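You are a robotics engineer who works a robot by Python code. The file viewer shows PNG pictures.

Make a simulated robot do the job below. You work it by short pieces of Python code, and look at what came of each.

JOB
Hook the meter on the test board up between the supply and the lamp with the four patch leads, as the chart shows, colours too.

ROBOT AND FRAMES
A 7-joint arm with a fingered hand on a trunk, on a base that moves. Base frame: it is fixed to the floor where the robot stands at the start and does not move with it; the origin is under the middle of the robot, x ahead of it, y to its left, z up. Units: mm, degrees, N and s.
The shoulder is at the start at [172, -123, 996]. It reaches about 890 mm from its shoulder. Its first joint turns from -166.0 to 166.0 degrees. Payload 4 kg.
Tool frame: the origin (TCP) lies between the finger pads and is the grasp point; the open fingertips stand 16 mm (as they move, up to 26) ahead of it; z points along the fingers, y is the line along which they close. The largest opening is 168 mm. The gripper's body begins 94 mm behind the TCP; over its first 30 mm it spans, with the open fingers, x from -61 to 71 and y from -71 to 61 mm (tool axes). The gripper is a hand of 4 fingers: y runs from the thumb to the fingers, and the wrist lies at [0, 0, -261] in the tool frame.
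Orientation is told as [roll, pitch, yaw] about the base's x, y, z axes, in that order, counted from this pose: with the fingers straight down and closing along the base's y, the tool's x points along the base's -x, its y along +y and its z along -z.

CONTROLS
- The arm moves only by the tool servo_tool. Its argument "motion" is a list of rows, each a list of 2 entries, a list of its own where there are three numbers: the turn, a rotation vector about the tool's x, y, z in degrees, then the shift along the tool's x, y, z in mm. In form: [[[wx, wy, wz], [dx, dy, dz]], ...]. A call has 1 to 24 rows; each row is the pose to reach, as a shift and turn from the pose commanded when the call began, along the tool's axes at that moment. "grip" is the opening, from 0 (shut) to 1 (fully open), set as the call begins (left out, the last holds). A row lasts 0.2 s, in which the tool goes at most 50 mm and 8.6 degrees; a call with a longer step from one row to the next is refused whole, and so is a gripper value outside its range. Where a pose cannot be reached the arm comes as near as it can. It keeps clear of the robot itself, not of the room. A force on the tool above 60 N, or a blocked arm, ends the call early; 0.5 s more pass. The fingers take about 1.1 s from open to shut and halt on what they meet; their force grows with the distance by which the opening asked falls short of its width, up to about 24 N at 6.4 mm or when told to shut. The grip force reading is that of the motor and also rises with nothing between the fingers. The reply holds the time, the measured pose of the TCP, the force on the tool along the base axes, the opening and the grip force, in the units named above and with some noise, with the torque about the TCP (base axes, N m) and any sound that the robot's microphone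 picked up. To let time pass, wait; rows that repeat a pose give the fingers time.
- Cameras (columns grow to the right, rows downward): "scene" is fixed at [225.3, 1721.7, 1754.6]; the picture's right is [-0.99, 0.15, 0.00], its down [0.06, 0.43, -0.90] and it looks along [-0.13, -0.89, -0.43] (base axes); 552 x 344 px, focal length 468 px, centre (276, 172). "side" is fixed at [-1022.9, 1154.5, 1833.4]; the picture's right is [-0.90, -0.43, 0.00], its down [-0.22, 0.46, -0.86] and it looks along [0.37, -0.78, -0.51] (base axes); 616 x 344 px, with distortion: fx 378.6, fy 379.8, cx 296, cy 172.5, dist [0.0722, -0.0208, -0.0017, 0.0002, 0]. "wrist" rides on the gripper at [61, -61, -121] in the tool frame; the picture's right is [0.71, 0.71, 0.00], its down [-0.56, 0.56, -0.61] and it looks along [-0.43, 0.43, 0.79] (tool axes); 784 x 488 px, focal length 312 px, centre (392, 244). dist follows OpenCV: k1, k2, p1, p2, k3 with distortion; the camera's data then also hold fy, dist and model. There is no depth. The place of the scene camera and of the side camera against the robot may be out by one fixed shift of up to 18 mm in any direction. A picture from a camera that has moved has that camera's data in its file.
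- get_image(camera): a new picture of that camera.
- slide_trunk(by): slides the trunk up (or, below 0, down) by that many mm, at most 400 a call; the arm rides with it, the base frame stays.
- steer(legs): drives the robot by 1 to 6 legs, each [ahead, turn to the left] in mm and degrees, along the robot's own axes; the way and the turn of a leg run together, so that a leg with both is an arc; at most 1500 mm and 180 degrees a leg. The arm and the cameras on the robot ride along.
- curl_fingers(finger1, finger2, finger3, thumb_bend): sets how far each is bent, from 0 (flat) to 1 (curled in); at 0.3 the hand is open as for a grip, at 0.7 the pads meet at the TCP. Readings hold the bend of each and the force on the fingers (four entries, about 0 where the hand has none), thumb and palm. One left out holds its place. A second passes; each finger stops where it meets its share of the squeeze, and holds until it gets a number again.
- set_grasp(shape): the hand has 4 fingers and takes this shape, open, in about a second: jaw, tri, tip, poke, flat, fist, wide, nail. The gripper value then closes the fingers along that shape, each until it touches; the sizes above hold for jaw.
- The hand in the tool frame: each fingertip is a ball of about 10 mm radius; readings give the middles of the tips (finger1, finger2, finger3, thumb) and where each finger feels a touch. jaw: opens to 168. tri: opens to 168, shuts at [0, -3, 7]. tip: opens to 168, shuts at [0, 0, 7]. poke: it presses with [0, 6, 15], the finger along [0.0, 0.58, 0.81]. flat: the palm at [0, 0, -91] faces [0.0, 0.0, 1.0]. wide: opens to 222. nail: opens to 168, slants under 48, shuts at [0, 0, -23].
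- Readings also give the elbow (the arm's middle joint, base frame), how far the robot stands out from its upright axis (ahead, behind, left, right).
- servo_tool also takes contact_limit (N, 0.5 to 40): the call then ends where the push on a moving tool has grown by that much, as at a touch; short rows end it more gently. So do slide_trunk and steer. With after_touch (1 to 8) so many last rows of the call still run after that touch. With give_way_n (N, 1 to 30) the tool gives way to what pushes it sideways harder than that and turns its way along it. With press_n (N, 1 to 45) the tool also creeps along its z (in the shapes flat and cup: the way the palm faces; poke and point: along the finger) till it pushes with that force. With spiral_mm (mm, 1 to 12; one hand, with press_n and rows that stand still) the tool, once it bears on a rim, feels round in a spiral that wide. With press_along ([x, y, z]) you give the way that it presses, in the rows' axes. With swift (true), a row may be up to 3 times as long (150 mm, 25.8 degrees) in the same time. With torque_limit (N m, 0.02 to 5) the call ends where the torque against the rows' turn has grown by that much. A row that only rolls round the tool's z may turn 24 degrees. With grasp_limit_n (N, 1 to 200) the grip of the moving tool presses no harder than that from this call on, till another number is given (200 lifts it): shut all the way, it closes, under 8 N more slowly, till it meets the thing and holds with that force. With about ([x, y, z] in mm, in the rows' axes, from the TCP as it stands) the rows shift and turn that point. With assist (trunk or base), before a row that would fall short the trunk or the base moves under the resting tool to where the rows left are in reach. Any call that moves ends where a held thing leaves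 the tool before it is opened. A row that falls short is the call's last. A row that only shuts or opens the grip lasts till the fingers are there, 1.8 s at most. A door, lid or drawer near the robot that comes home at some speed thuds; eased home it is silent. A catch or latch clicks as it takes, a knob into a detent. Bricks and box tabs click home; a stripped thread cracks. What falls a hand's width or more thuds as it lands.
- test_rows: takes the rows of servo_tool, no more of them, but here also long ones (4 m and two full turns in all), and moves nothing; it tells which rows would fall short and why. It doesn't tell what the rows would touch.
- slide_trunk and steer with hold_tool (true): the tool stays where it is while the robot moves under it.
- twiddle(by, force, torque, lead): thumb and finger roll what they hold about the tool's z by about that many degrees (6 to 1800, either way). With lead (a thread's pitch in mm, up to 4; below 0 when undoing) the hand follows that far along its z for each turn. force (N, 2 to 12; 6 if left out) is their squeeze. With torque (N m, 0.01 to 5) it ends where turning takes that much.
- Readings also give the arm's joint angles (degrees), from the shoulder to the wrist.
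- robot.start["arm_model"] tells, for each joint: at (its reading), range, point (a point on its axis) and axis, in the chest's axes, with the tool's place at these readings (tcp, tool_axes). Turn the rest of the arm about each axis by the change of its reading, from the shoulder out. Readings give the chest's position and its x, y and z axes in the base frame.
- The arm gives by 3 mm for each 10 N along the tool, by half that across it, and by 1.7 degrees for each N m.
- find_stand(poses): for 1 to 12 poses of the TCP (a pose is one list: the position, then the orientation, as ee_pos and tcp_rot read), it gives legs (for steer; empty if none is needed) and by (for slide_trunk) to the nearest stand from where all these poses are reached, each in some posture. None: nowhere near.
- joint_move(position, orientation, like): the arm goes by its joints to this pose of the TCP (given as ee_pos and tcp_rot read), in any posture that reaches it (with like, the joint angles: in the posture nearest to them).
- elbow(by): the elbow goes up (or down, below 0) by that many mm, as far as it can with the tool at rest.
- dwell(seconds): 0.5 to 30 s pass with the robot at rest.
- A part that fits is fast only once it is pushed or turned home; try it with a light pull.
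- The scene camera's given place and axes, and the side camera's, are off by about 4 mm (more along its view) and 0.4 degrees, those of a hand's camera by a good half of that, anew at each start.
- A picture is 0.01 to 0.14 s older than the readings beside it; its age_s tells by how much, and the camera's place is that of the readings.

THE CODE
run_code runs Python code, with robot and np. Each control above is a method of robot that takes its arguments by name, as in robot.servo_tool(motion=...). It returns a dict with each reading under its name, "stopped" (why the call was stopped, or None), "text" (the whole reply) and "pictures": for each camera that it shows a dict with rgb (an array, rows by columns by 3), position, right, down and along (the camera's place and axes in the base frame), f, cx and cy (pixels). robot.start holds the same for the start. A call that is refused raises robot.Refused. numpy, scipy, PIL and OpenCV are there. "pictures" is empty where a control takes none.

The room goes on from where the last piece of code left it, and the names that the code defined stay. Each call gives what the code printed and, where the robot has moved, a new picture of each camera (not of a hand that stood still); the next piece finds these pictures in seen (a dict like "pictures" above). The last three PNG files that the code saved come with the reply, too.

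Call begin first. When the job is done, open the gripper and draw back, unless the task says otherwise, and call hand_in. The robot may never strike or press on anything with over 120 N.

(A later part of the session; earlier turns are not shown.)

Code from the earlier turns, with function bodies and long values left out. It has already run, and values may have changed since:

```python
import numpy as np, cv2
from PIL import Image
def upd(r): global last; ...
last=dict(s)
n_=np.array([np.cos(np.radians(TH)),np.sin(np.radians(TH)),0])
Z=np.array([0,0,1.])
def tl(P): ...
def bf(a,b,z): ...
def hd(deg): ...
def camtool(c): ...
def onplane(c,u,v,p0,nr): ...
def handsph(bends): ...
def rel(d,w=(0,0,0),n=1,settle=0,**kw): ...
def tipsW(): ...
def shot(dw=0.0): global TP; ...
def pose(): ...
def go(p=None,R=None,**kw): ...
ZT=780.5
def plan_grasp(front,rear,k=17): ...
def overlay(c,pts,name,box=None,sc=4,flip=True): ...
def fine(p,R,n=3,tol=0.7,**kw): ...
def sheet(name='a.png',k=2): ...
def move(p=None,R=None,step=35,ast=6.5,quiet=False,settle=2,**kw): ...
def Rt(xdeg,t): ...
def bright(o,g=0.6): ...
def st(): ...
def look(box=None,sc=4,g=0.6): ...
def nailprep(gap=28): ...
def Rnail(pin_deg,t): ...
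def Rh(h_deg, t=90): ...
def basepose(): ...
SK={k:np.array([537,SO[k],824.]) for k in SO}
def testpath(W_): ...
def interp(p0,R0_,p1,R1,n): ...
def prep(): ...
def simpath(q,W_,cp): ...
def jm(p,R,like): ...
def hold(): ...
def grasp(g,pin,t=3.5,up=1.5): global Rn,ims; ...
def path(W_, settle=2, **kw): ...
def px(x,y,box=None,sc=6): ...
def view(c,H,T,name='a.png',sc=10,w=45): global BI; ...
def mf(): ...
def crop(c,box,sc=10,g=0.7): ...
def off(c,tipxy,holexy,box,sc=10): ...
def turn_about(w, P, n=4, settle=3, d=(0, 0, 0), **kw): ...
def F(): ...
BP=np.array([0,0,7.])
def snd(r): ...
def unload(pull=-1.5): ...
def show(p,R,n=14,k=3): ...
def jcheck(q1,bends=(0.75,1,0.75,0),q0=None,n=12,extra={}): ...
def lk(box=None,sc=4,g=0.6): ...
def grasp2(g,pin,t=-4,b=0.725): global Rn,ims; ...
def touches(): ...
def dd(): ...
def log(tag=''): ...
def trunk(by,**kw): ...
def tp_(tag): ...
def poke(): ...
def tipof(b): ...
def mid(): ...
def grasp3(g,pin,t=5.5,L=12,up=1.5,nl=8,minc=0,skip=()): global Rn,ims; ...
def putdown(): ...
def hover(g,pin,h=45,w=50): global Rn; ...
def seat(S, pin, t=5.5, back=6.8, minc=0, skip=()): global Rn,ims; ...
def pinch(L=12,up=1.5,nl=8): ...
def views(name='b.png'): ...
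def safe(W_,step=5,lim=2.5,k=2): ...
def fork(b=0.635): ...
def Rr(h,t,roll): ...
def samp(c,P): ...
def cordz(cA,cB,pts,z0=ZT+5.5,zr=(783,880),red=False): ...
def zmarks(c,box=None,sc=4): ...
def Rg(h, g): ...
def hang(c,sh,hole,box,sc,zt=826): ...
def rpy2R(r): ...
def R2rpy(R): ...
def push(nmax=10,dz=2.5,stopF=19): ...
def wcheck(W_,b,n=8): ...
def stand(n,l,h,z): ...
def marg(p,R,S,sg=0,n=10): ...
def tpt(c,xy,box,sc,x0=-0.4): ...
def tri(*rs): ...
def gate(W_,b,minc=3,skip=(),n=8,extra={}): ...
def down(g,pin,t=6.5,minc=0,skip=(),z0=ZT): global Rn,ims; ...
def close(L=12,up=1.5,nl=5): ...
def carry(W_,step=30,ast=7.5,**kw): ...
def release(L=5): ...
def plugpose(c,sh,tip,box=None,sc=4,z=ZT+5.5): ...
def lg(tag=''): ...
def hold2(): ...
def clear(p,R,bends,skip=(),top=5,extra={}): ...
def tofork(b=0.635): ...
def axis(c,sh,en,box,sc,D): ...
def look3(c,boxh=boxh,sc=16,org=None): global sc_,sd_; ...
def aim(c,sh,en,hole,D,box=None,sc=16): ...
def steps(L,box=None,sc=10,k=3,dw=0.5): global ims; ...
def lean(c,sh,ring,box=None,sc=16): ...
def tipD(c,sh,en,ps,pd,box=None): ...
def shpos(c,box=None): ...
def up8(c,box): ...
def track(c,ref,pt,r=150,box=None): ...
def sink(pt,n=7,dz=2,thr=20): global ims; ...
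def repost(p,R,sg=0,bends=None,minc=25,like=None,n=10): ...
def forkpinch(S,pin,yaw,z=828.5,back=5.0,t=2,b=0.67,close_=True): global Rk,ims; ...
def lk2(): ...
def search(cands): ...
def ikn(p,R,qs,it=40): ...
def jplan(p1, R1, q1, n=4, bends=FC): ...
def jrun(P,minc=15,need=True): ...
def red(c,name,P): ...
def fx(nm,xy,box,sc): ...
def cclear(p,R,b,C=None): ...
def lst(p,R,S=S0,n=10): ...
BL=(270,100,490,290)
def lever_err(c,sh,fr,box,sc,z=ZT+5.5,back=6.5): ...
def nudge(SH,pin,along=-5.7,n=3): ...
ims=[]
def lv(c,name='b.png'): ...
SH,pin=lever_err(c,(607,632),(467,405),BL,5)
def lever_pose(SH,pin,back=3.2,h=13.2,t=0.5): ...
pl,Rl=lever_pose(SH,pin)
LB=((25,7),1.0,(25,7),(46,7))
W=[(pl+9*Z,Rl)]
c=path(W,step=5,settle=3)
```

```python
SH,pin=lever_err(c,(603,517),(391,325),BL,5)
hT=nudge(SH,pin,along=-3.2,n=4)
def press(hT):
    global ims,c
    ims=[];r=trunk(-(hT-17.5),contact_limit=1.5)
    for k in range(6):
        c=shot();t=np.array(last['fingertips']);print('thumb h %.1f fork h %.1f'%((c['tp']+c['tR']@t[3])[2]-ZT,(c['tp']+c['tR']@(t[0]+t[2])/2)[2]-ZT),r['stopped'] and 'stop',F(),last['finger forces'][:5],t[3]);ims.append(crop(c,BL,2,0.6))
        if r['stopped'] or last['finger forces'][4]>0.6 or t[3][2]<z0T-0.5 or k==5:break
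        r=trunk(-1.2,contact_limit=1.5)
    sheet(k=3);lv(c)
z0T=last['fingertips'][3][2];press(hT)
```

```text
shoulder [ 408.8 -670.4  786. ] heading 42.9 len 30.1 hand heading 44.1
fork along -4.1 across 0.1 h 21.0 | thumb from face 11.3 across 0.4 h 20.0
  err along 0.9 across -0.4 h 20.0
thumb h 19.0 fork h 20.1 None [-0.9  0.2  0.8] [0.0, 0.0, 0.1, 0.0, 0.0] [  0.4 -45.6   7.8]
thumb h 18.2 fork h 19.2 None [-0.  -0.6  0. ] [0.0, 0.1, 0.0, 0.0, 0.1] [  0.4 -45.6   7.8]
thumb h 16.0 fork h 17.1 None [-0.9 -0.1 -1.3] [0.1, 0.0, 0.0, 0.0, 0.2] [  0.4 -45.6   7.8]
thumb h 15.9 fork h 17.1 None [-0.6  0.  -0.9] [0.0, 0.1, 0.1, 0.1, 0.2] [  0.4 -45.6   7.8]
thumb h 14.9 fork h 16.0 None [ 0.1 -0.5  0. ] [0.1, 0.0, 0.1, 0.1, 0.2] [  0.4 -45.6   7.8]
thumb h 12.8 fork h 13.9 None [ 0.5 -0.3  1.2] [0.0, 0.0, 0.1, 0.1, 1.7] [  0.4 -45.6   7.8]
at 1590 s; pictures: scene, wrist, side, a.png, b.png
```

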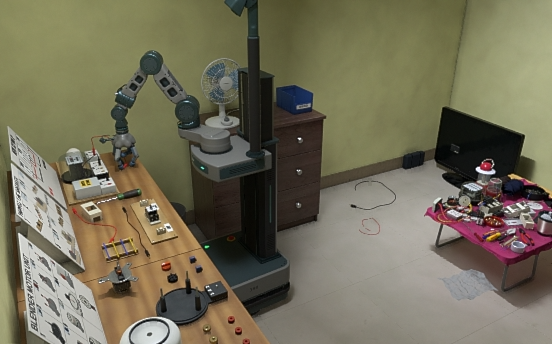

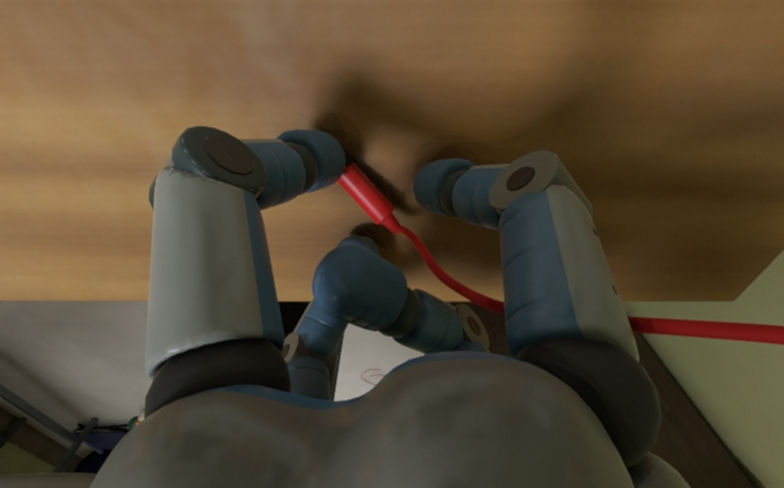

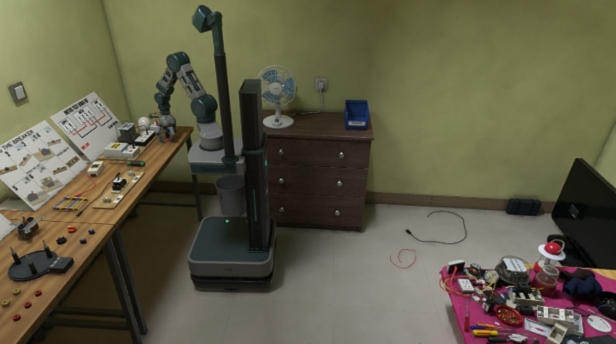

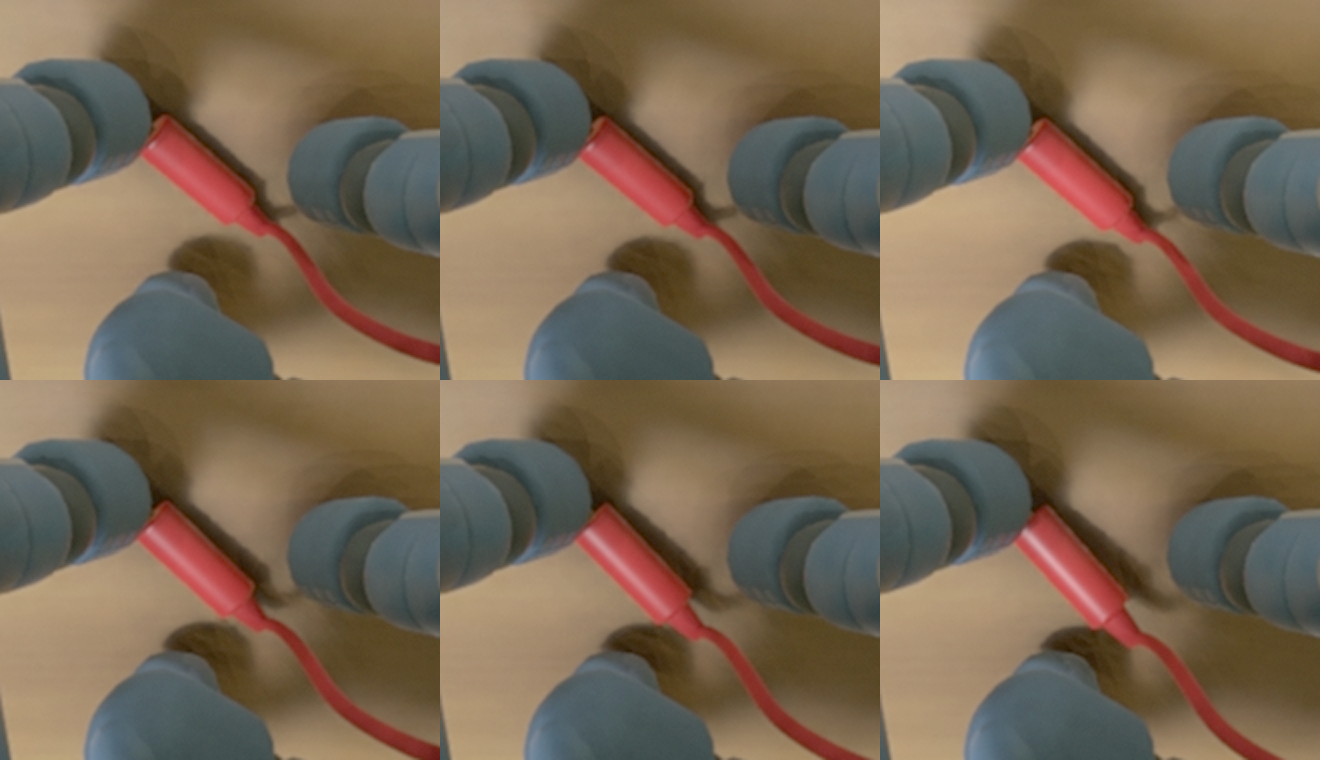

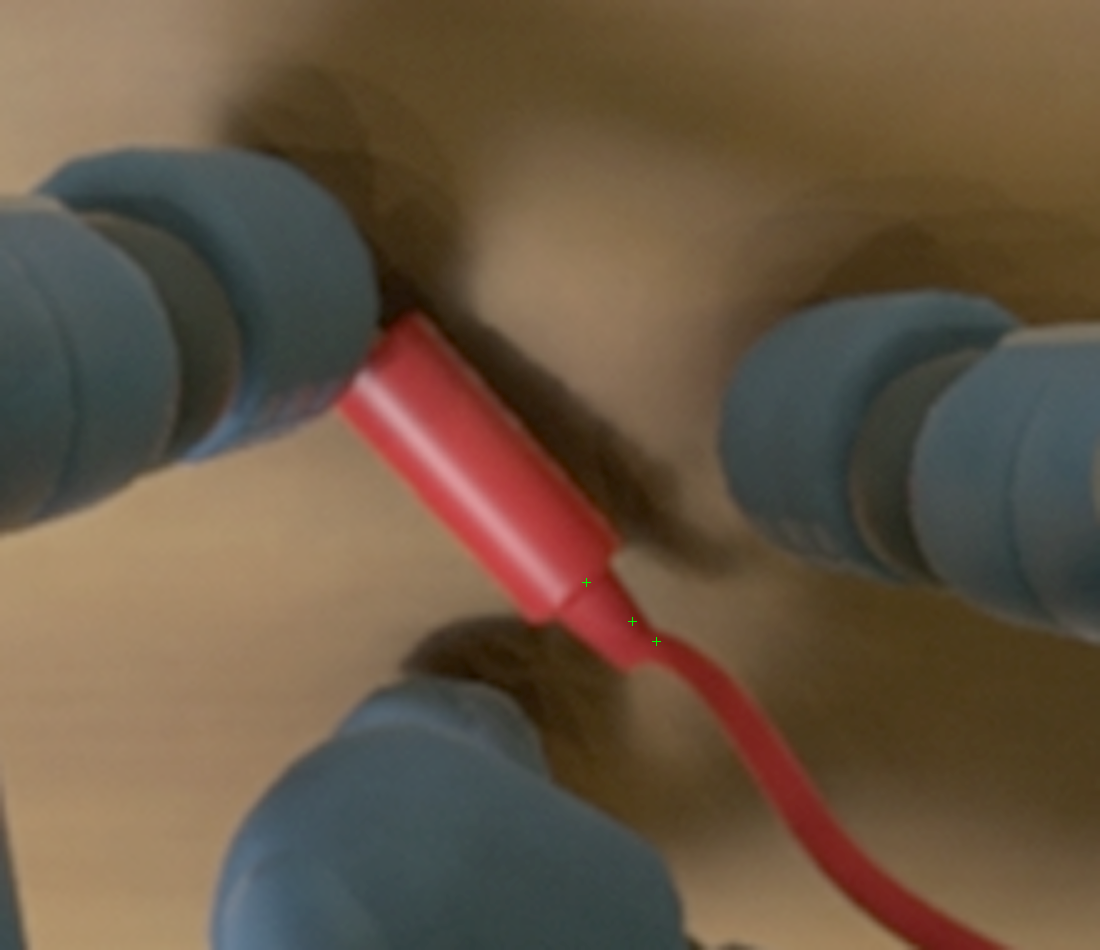

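```python
ims=[]
for b in(0.665,0.695,0.72):
    upd(robot.curl_fingers(finger1=b,finger3=b));c=shot();st();ims.append(crop(c,BL,3,0.6))
sheet()
```

```text
tips [[18.1, -0.4, 6.8], [0.3, -23.7, -51.9], [-18.1, -0.6, 7.0], [-0.7, -44.4, 6.4]] ff [0.0, 0.0, 0.0, 0.1, 0.8] gf 0.7 F [-0.9, 0.0, 0.4] [0.08, 0.19, 1.16] 
  touch [-, -, -, [1.6, -47.4, 17.5]]
  tips [[11.4, -0.1, 7.6], [0.3, -23.7, -51.9], [-11.3, 0.2, 6.0], [0.1, -44.8, 7.3]] ff [2.2, 0.1, 2.5, 0.1, 1.2] gf 3.0 F [0.5, 0.6, 1.2] [-0.14, 0.04, 1.08] 
  touch [[5.2, -5.0, 8.6], -, [-3.6, -2.5, 7.0], [1.0, -47.2, 17.9]]
  tips [[10.1, -0.3, 6.0], [0.3, -23.7, -51.9], [-9.6, 0.4, 5.7], [0.3, -45.4, 5.8]] ff [6.4, 0.0, 7.0, 0.0, 0.1] gf 6.9 F [0.3, 0.3, 0.3] [-0.04, -0.13, 0.67] 
  touch [[4.3, -2.1, 6.8], -, [-3.5, -2.2, 7.5], -]
at 1594 s; pictures: scene, wrist, side, a.png
```

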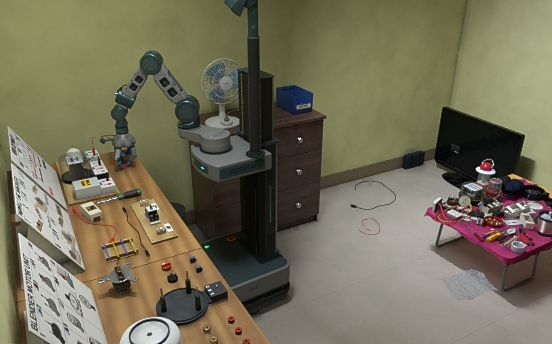

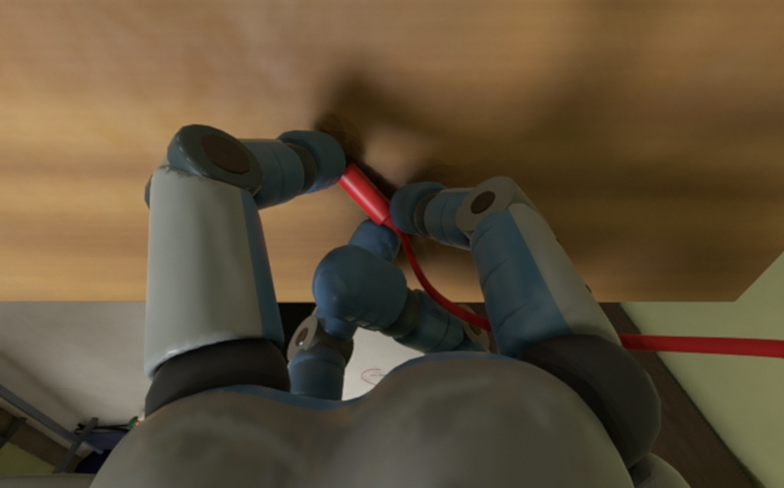

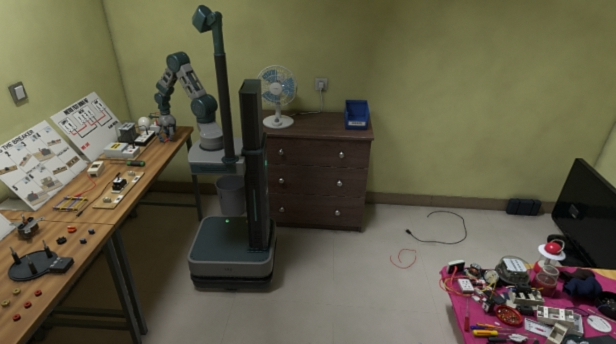

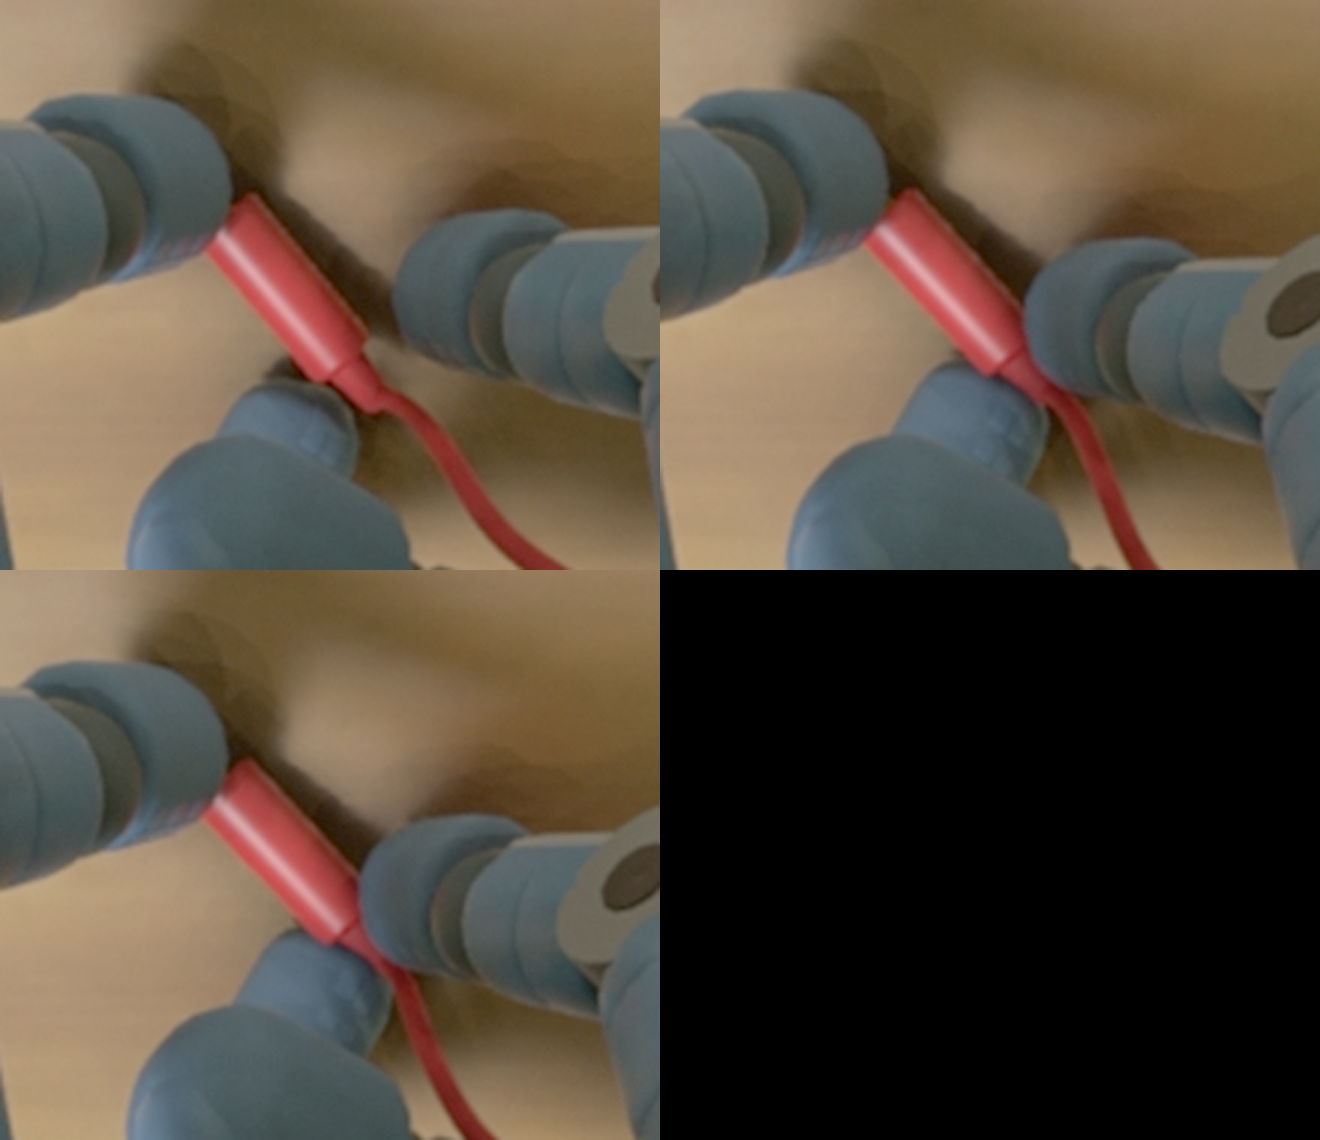

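```python
ims=[];p0,Rc=pose()
c=path([(p0+70*Z+10*n_,Rc)],step=15);st();ims.append(crop(c,BL,3,0.6))
for b in(0.57,0.6,0.62):
    if hold()<3:break
    upd(robot.curl_fingers(thumb_bend=b));c=shot();st();ims.append(crop(c,BL,3,0.6))
sheet()
```

```text
at [ 414.41 -673.67  868.59] err [-0.61 -0.38 -1.83] 0.1 q [ 64. -37.  15. 122.  -0.  43. 111.] hold 6.6 chest 1068.7
  tips [[10.1, -0.3, 6.0], [0.3, -23.7, -51.9], [-9.6, 0.4, 5.7], [0.3, -45.4, 5.8]] ff [6.6, 0.1, 7.1, 0.1, 0.1] gf 6.6 F [0.3, -0.8, 0.7] [-0.31, 0.57, 0.47] 
  touch [[3.5, -2.4, 6.8], -, [-3.9, -2.0, 6.8], -]
  tips [[10.1, -0.3, 6.0], [0.3, -23.7, -51.9], [-9.6, 0.4, 5.7], [-0.5, -35.6, 6.9]] ff [6.9, 0.0, 7.2, 0.0, 0.5] gf 6.7 F [0.2, 0.2, -0.2] [-0.28, -0.16, -0.28] 
  touch [[3.4, -2.1, 6.7], -, [-2.8, -0.9, 7.5], [-0.5, -30.3, 14.5]]
  tips [[10.1, -0.3, 6.0], [0.3, -23.7, -51.9], [-9.6, 0.4, 5.7], [0.1, -32.3, 8.3]] ff [10.5, 0.0, 10.6, 0.0, 13.3] gf 17.7 F [-0.1, 0.0, 0.4] [0.11, -0.06, -0.05] 
  touch [[5.1, -3.1, 7.5], -, [-3.9, -3.6, 7.9], [0.0, -33.3, 19.0]]
  tips [[10.1, -0.3, 6.0], [0.3, -23.7, -51.9], [-9.6, 0.4, 5.7], [-0.6, -30.2, 8.8]] ff [12.8, 0.0, 12.6, 0.1, 19.8] gf 23.1 F [-0.4, 0.1, -0.1] [0.14, -0.08, -0.08] 
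  touch [[5.0, -3.3, 7.7], -, [-4.6, -2.7, 8.5], [-1.0, -31.6, 18.5]]
at 1598 s; pictures: scene, wrist, side, a.png
```

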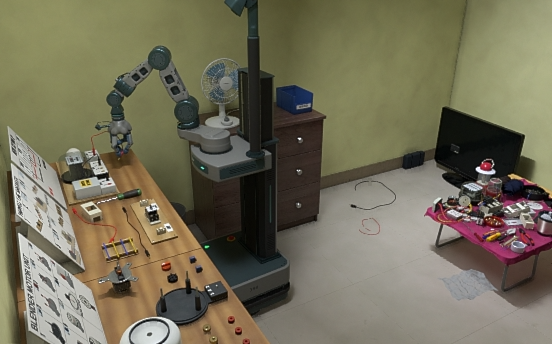

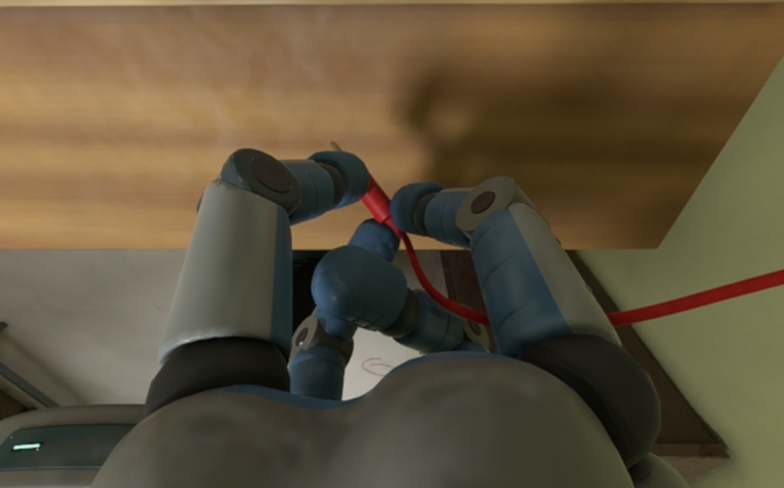

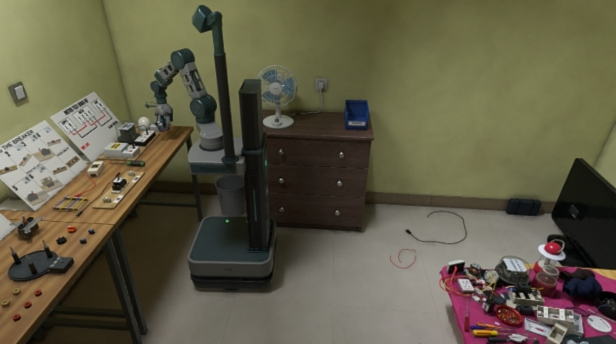

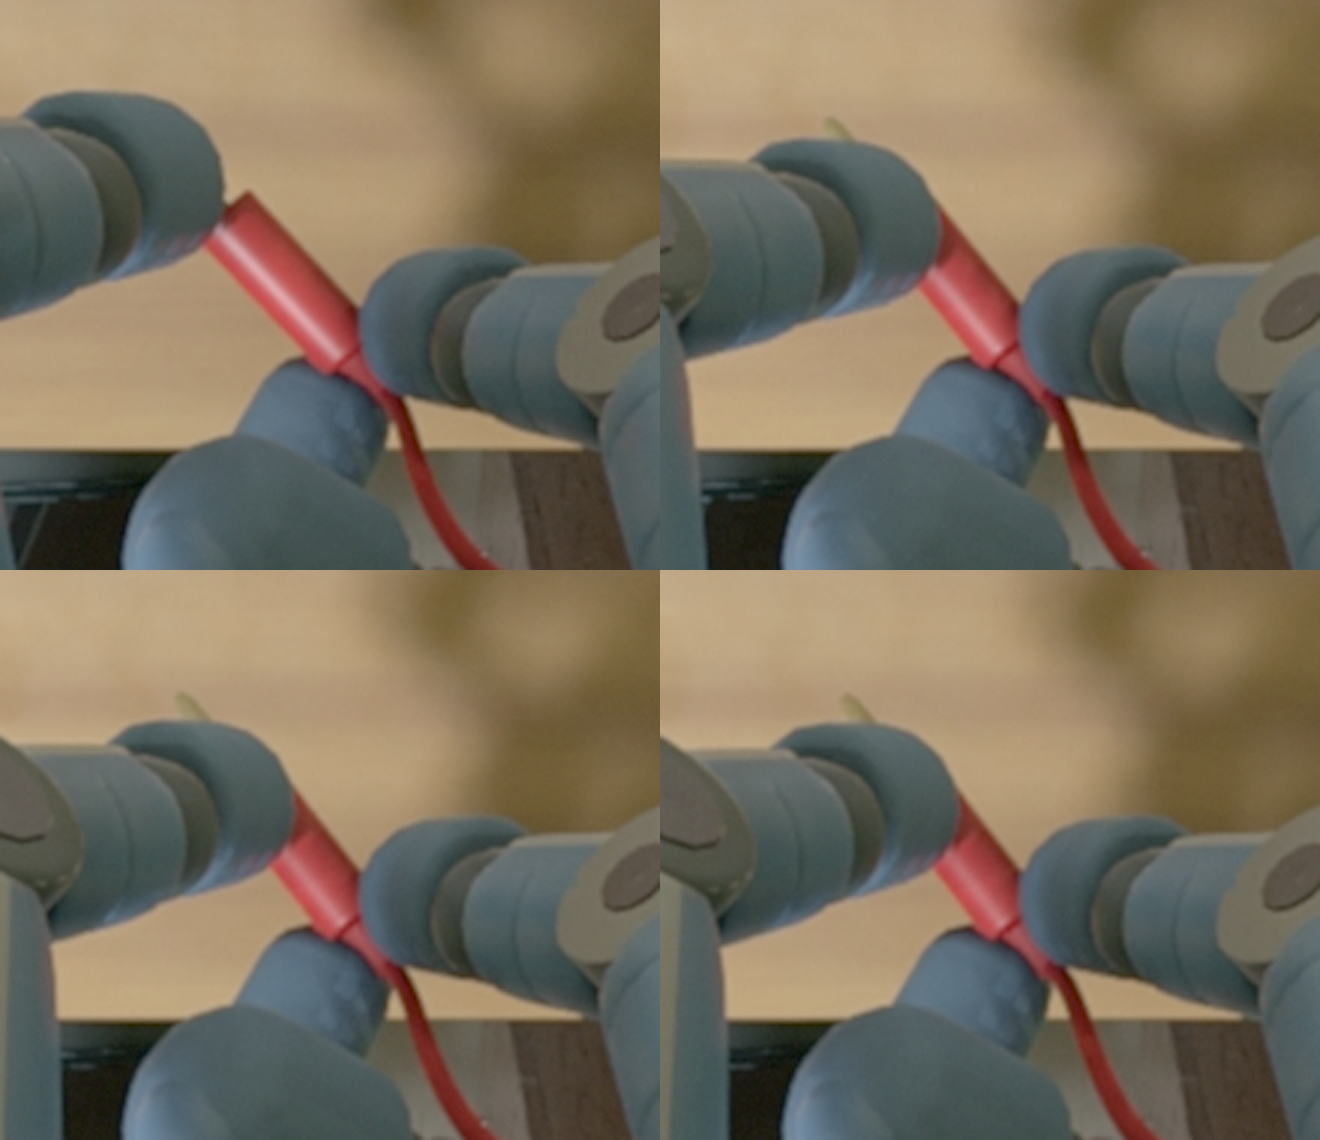

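```python
upd(robot.curl_fingers(thumb_bend=0.42));c=shot();st()
BT=(290,105,420,245);Image.fromarray(crop(c,BT,8,0.6)).save('a.png')
```

```text
tips [[10.1, -0.3, 6.0], [0.3, -23.7, -51.9], [-9.6, 0.4, 5.7], [0.6, -67.0, 7.8]] ff [7.3, 0.1, 7.6, 0.1, 0.0] gf 7.2 F [0.5, 0.4, -0.5] [0.16, 0.26, -0.39] 
  touch [[3.5, -1.5, 7.3], -, [-2.0, -1.7, 6.2], -]
at 1599 s; pictures: scene, wrist, side, a.png
```

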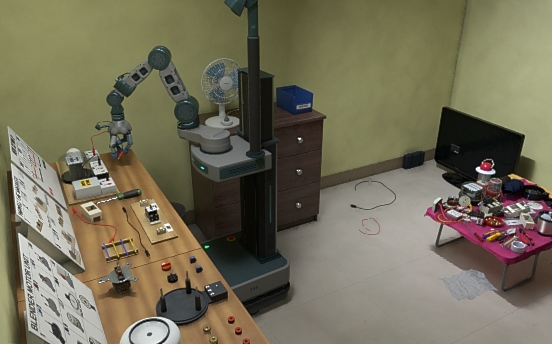

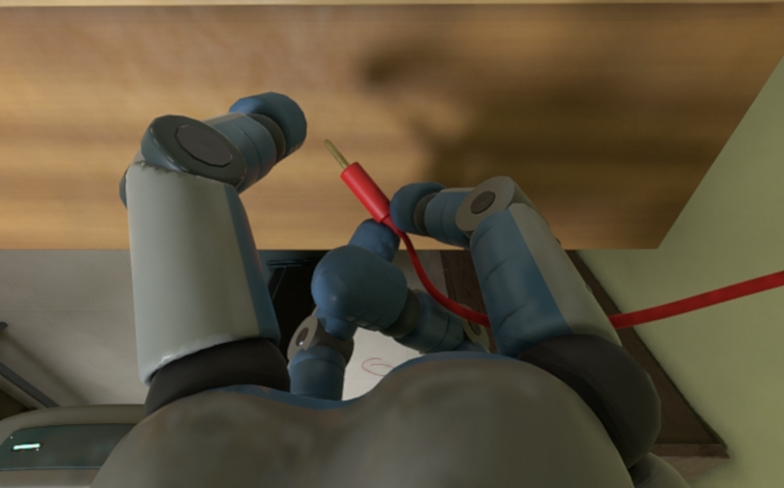

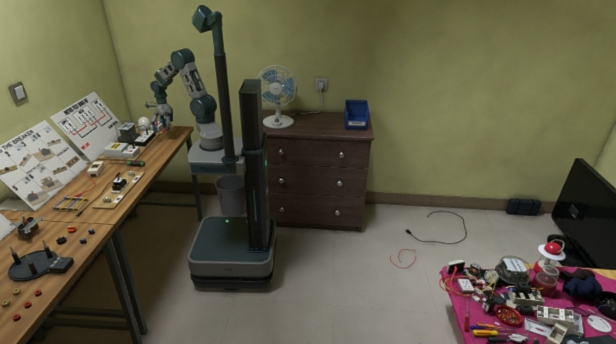

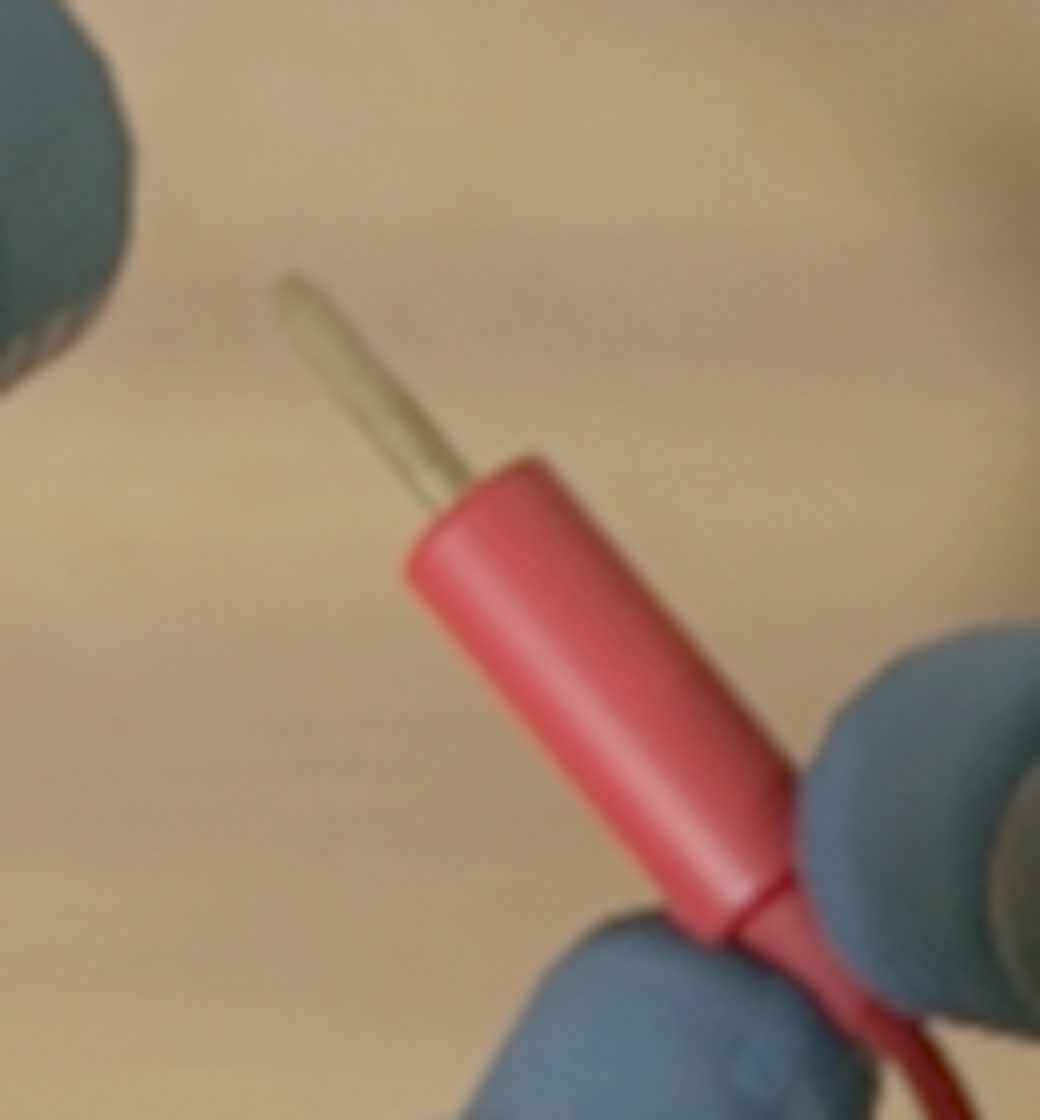

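```python
for x0 in(-1,0,1):
    a,b_,t_=[tpt(c,xy,BT,8,x0) for xy in((762,897),(467,508),(285,279))];d=t_-a
    print(x0,a.round(1),b_.round(1),t_.round(1),'len %.1f alpha %.1f'%(np.linalg.norm(d),np.degrees(np.arctan2(d[2],-d[1]))))
T=tpt(c,(285,279),BT,8,0.0)
HB=((10,6),1.0,(10,6),(67,7.8))
H=bf(*SK['M2'])
for h in(-40,-30,-20):
  for t in(50,55,60):
    R=Rnail(h,-t);print(h,t,'first',clear(H-4*Z-R@T,R,HB,top=2),'home',clear(H+35*Z-R@BP,R,HB,top=3))
```

```text
-1 [-1.  -6.9  6.4] [ -1.  -32.9  22.6] [ -1.  -49.   31.4] len 48.9 alpha 30.7
0 [ 0.  -7.8  4.3] [  0.  -33.4  20.3] [  0.  -49.2  28.9] len 48.1 alpha 30.7
1 [ 1.  -8.7  2.2] [  1.  -33.9  17.9] [  1.  -49.4  26.4] len 47.4 alpha 30.7
Traceback (most recent call last):
  File "code15", line 24, in clear
    S,nm=handsph(bends);C=np.array(p)+S[:,:3]@R.T;C=np.c_[C@n_,C@l_,C[:,2]];out=[]
         ~~~~~~~^^^^^^^
  File "code15", line 8, in handsph
    t=tipof(b);B=np.array([40,-110.]);d=t-B;D=min(np.linalg.norm(d),128.4);u=d/np.linalg.norm(d)
  File "code105", line 3, in tipof
    return np.array(b,float) if isinstance(b,tuple) else _tipof(b)
                                                         ~~~~~~^^^
  File "code15", line 3, in tipof
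    def tipof(b): return np.array([np.interp(b,BT[:,0],BT[:,1]),np.interp(b,BT[:,0],BT[:,2])])
                                               ~~^^^^^
TypeError: tuple indices must be integers or slices, not tuple
at 1599 s; pictures: none, as the robot has not moved
```

```python
BTP=BT
BT=np.array([(0.0,124,-13),(0.2,105.7,-1),(0.3,93.5,7),(0.4,72.6,7),(0.45,62.2,7),(0.5,51.7,7),(0.55,40.7,7),(0.6,29.7,7),(0.65,20.2,7),(0.7,9,7),(0.8,-8,-7),(0.9,-21,-28),(1.0,-22.4,-52.5)])
T=tpt(c,(285,279),BTP,8,-0.3);print(T)
for h in(-40,-30,-20):
  for t in(50,55,60):
    R=Rnail(h,-t);print(h,t,'first',clear(H-4*Z-R@T,R,HB,top=2),'home',clear(H+35*Z-R@BP,R,HB,top=3))
```

```text
[ -0.3  -49.12  29.67]
-40 50 first [(-10.0, 'metT', 'f4tip'), (3.1, 'pM3', 'f3dist0.2')] home [(0.9, 'metT', 'f4tip'), (8.1, 'board', 'f4tip'), (13.7, 'pM3', 'f3tip')]
-40 55 first [(-10.0, 'metT', 'f4tip'), (6.6, 'pM3', 'f3dist0.2')] home [(-2.7, 'metT', 'f4tip'), (4.6, 'board', 'f4tip'), (13.1, 'table', 'f4tip')]
-40 60 first [(-10.0, 'metT', 'f4tip'), (10.8, 'pM3', 'f3dist0.2')] home [(-6.5, 'metT', 'f4tip'), (1.5, 'board', 'f4tip'), (10.0, 'table', 'f4tip')]
-30 50 first [(-7.3, 'metT', 'f4tip'), (0.2, 'pM3', 'f3dist0.4')] home [(5.2, 'metT', 'f4tip'), (8.5, 'board', 'f4tip'), (10.7, 'pM3', 'f3dist0.2')]
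-30 55 first [(-7.4, 'metT', 'f4tip'), (4.9, 'pM3', 'f3dist0.2')] home [(1.1, 'metT', 'f4tip'), (4.6, 'board', 'f4tip'), (11.1, 'pM3', 'f3dist0.2')]
-30 60 first [(-7.6, 'metT', 'f4tip'), (8.0, 'pM3', 'f3dist0.2')] home [(-3.2, 'metT', 'f4tip'), (1.5, 'board', 'f4tip'), (10.0, 'table', 'f4tip')]
-20 50 first [(-5.2, 'metT', 'f4tip'), (-2.9, 'pM3', 'f3dist0.4')] home [(7.6, 'pM3', 'f3dist0.2'), (8.3, 'metT', 'f4tip'), (9.5, 'board', 'f4tip')]
-20 55 first [(-5.2, 'metT', 'f4tip'), (1.0, 'pM3', 'f3dist0.4')] home [(3.9, 'metT', 'f4tip'), (4.8, 'board', 'f4tip'), (7.9, 'pM3', 'f3dist0.2')]
-20 60 first [(-5.5, 'metT', 'f4tip'), (5.7, 'pM3', 'f3dist0.2')] home [(-0.8, 'metT', 'f4tip'), (1.5, 'board', 'f4tip'), (8.3, 'pM3', 'f3dist0.2')]
at 1599 s; pictures: none, as the robot has not moved
```

```python
HB=((10,6),1.0,(10,6),(83,7.5))
for h in(-35,-25):
  for t,dz in((56,50),(56,43),(50,40),(45,35),(42,35)):
    R=Rnail(h,-t);print(h,t,dz,clear(H+dz*Z-R@BP,R,HB,top=4))
Ri=Rnail(-30,-56);pi_=H+25*Z-Ri@T
W=[(bf(430,-665,925),Rnail(-110,-10)),(bf(460,-645,935),Rnail(-70,-25)),(bf(490,-625,930),Rnail(-40,-45)),(pi_,Ri)]
print(tl(pi_));gate(W,HB)
```

```text
-35 56 50 [(6.1, 'metT', 'f4tip'), (6.6, 'board', 'f4tip'), (12.9, 'pM3', 'f3dist0.2'), (14.3, 'table', 'f4tip')]
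-35 56 43 [(0.2, 'board', 'f4tip'), (6.1, 'metT', 'f4tip'), (7.3, 'table', 'f4tip'), (12.9, 'pM3', 'f3dist0.2')]
-35 50 40 [(5.4, 'board', 'f4tip'), (9.5, 'table', 'f4tip'), (11.8, 'metT', 'f4tip'), (12.3, 'pM3', 'f3dist0.2')]
-35 45 35 [(8.7, 'board', 'f4tip'), (9.4, 'table', 'f4tip'), (11.8, 'pM3', 'f3dist0.2'), (16.2, 'metT', 'f4tip')]
-35 42 35 [(11.5, 'pM3', 'f3dist0.2'), (12.5, 'board', 'f4tip'), (12.5, 'table', 'f4tip'), (18.7, 'metT', 'f4tip')]
-25 56 50 [(8.2, 'board', 'f4tip'), (9.6, 'pM3', 'f3dist0.2'), (10.1, 'metT', 'f4tip'), (14.3, 'table', 'f4tip')]
-25 56 43 [(2.7, 'board', 'f4tip'), (7.3, 'table', 'f4tip'), (9.6, 'pM3', 'f3dist0.2'), (10.1, 'metT', 'f4tip')]
-25 50 40 [(8.9, 'board', 'f4tip'), (9.1, 'pM3', 'f3dist0.2'), (9.5, 'table', 'f4tip'), (16.4, 'metT', 'f4tip')]
-25 45 35 [(8.7, 'pM3', 'f3dist0.2'), (9.4, 'table', 'f4tip'), (13.0, 'board', 'f4tip'), (17.8, 'table', 'f4dist0.2')]
-25 42 35 [(8.4, 'pM3', 'f3dist0.2'), (12.5, 'table', 'f4tip'), (16.9, 'board', 'f4tip'), (21.3, 'table', 'f4dist0.2')]
[ 538.24 -617.28  905.71]
(50.0, 'metT', 'f4tip') (51.8, 'pM3', 'f1dist0.2') (34.3, 'pM3', 'f1tip') (4.0, 'metT', 'f4tip') every row is in reach
at 1599 s; pictures: scene, wrist, side
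```

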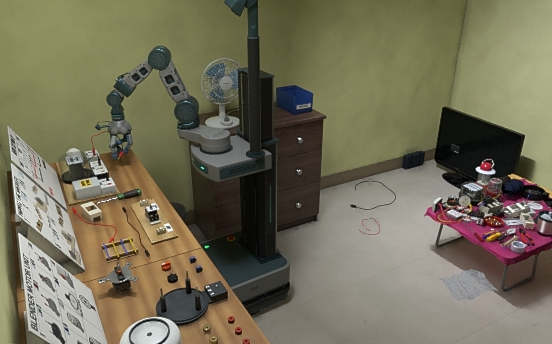

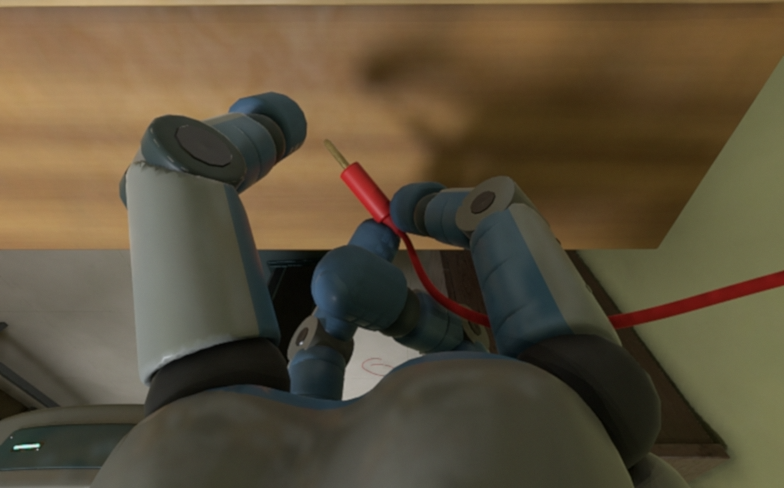

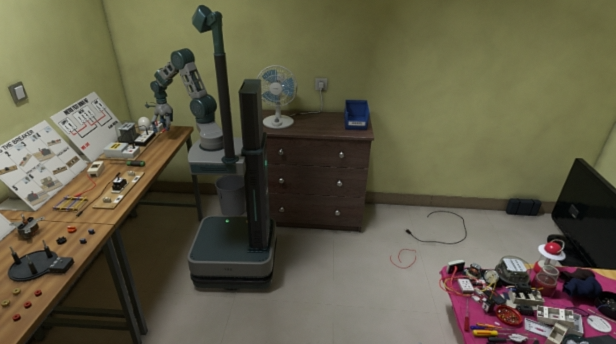

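```python
upd(robot.curl_fingers(thumb_bend=0.335));shot();HB=((10,6),1.0,(10,6),(86,7.5))
Ri=Rnail(-27,-54);pi_=H+25*Z-Ri@T
W=[(bf(430,-665,925),Rnail(-110,-10)),(bf(460,-645,935),Rnail(-70,-25)),(bf(490,-625,930),Rnail(-40,-45)),(pi_,Ri)]
gate(W,HB);ims=[]
for w in W:
    c=path([w],step=18);print(F(),touches());ims.append(crop(c,(200,40,784,400),1,0.7))
    if hold()<3 or np.linalg.norm(F())>2.5:break
sheet();views();Image.fromarray(crop(c,(260,70,400,210),7,0.7)).save('c.png')
```

```text
(48.5, 'metT', 'f4tip') (51.8, 'pM3', 'f1dist0.2') (34.3, 'pM3', 'f1tip') (4.3, 'pM3', 'f3dist0.2') every row is in reach
at [ 429.23 -664.09  926.19] err [-0.77  0.91  1.19] 0.3 q [ 59. -44.   9. 117.  17.  54.  84.] hold 7.5 chest 1068.7
[-0.1  0.1  0.4] [[4.1, -2.2, 6.9], None, [-3.5, -1.4, 7.0], None]
at [ 461.96 -644.68  934.26] err [ 1.96  0.32 -0.74] 0.0 q [ 56. -58.   4. 127.  31.  38.  53.] hold 7.6 chest 1067.0
[ 0.3  0.4 -0.2] [[3.7, -1.8, 7.3], None, [-3.0, -1.3, 6.9], None]
at [ 488.91 -624.67  930.77] err [-1.09  0.33  0.77] 0.3 q [ 70. -87.   6. 141.  38.   5.  46.] hold 7.6 chest 1065.3
[0.4 0.5 0.2] [[4.8, -1.4, 7.1], None, [-3.4, -0.1, 6.9], None]
at [ 540.65 -621.83  904.69] err [ 0.57 -3.79 -0.89] 0.1 q [ 72. -85.  18. 139.  35. -19.  41.] hold 7.4 chest 1057.7
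[ 0.5 -0.2 -0. ] [[4.4, -0.6, 6.6], None, [-2.5, -1.2, 7.2], None]
at 1607 s; pictures: scene, wrist, side, a.png, b.png, c.png
```

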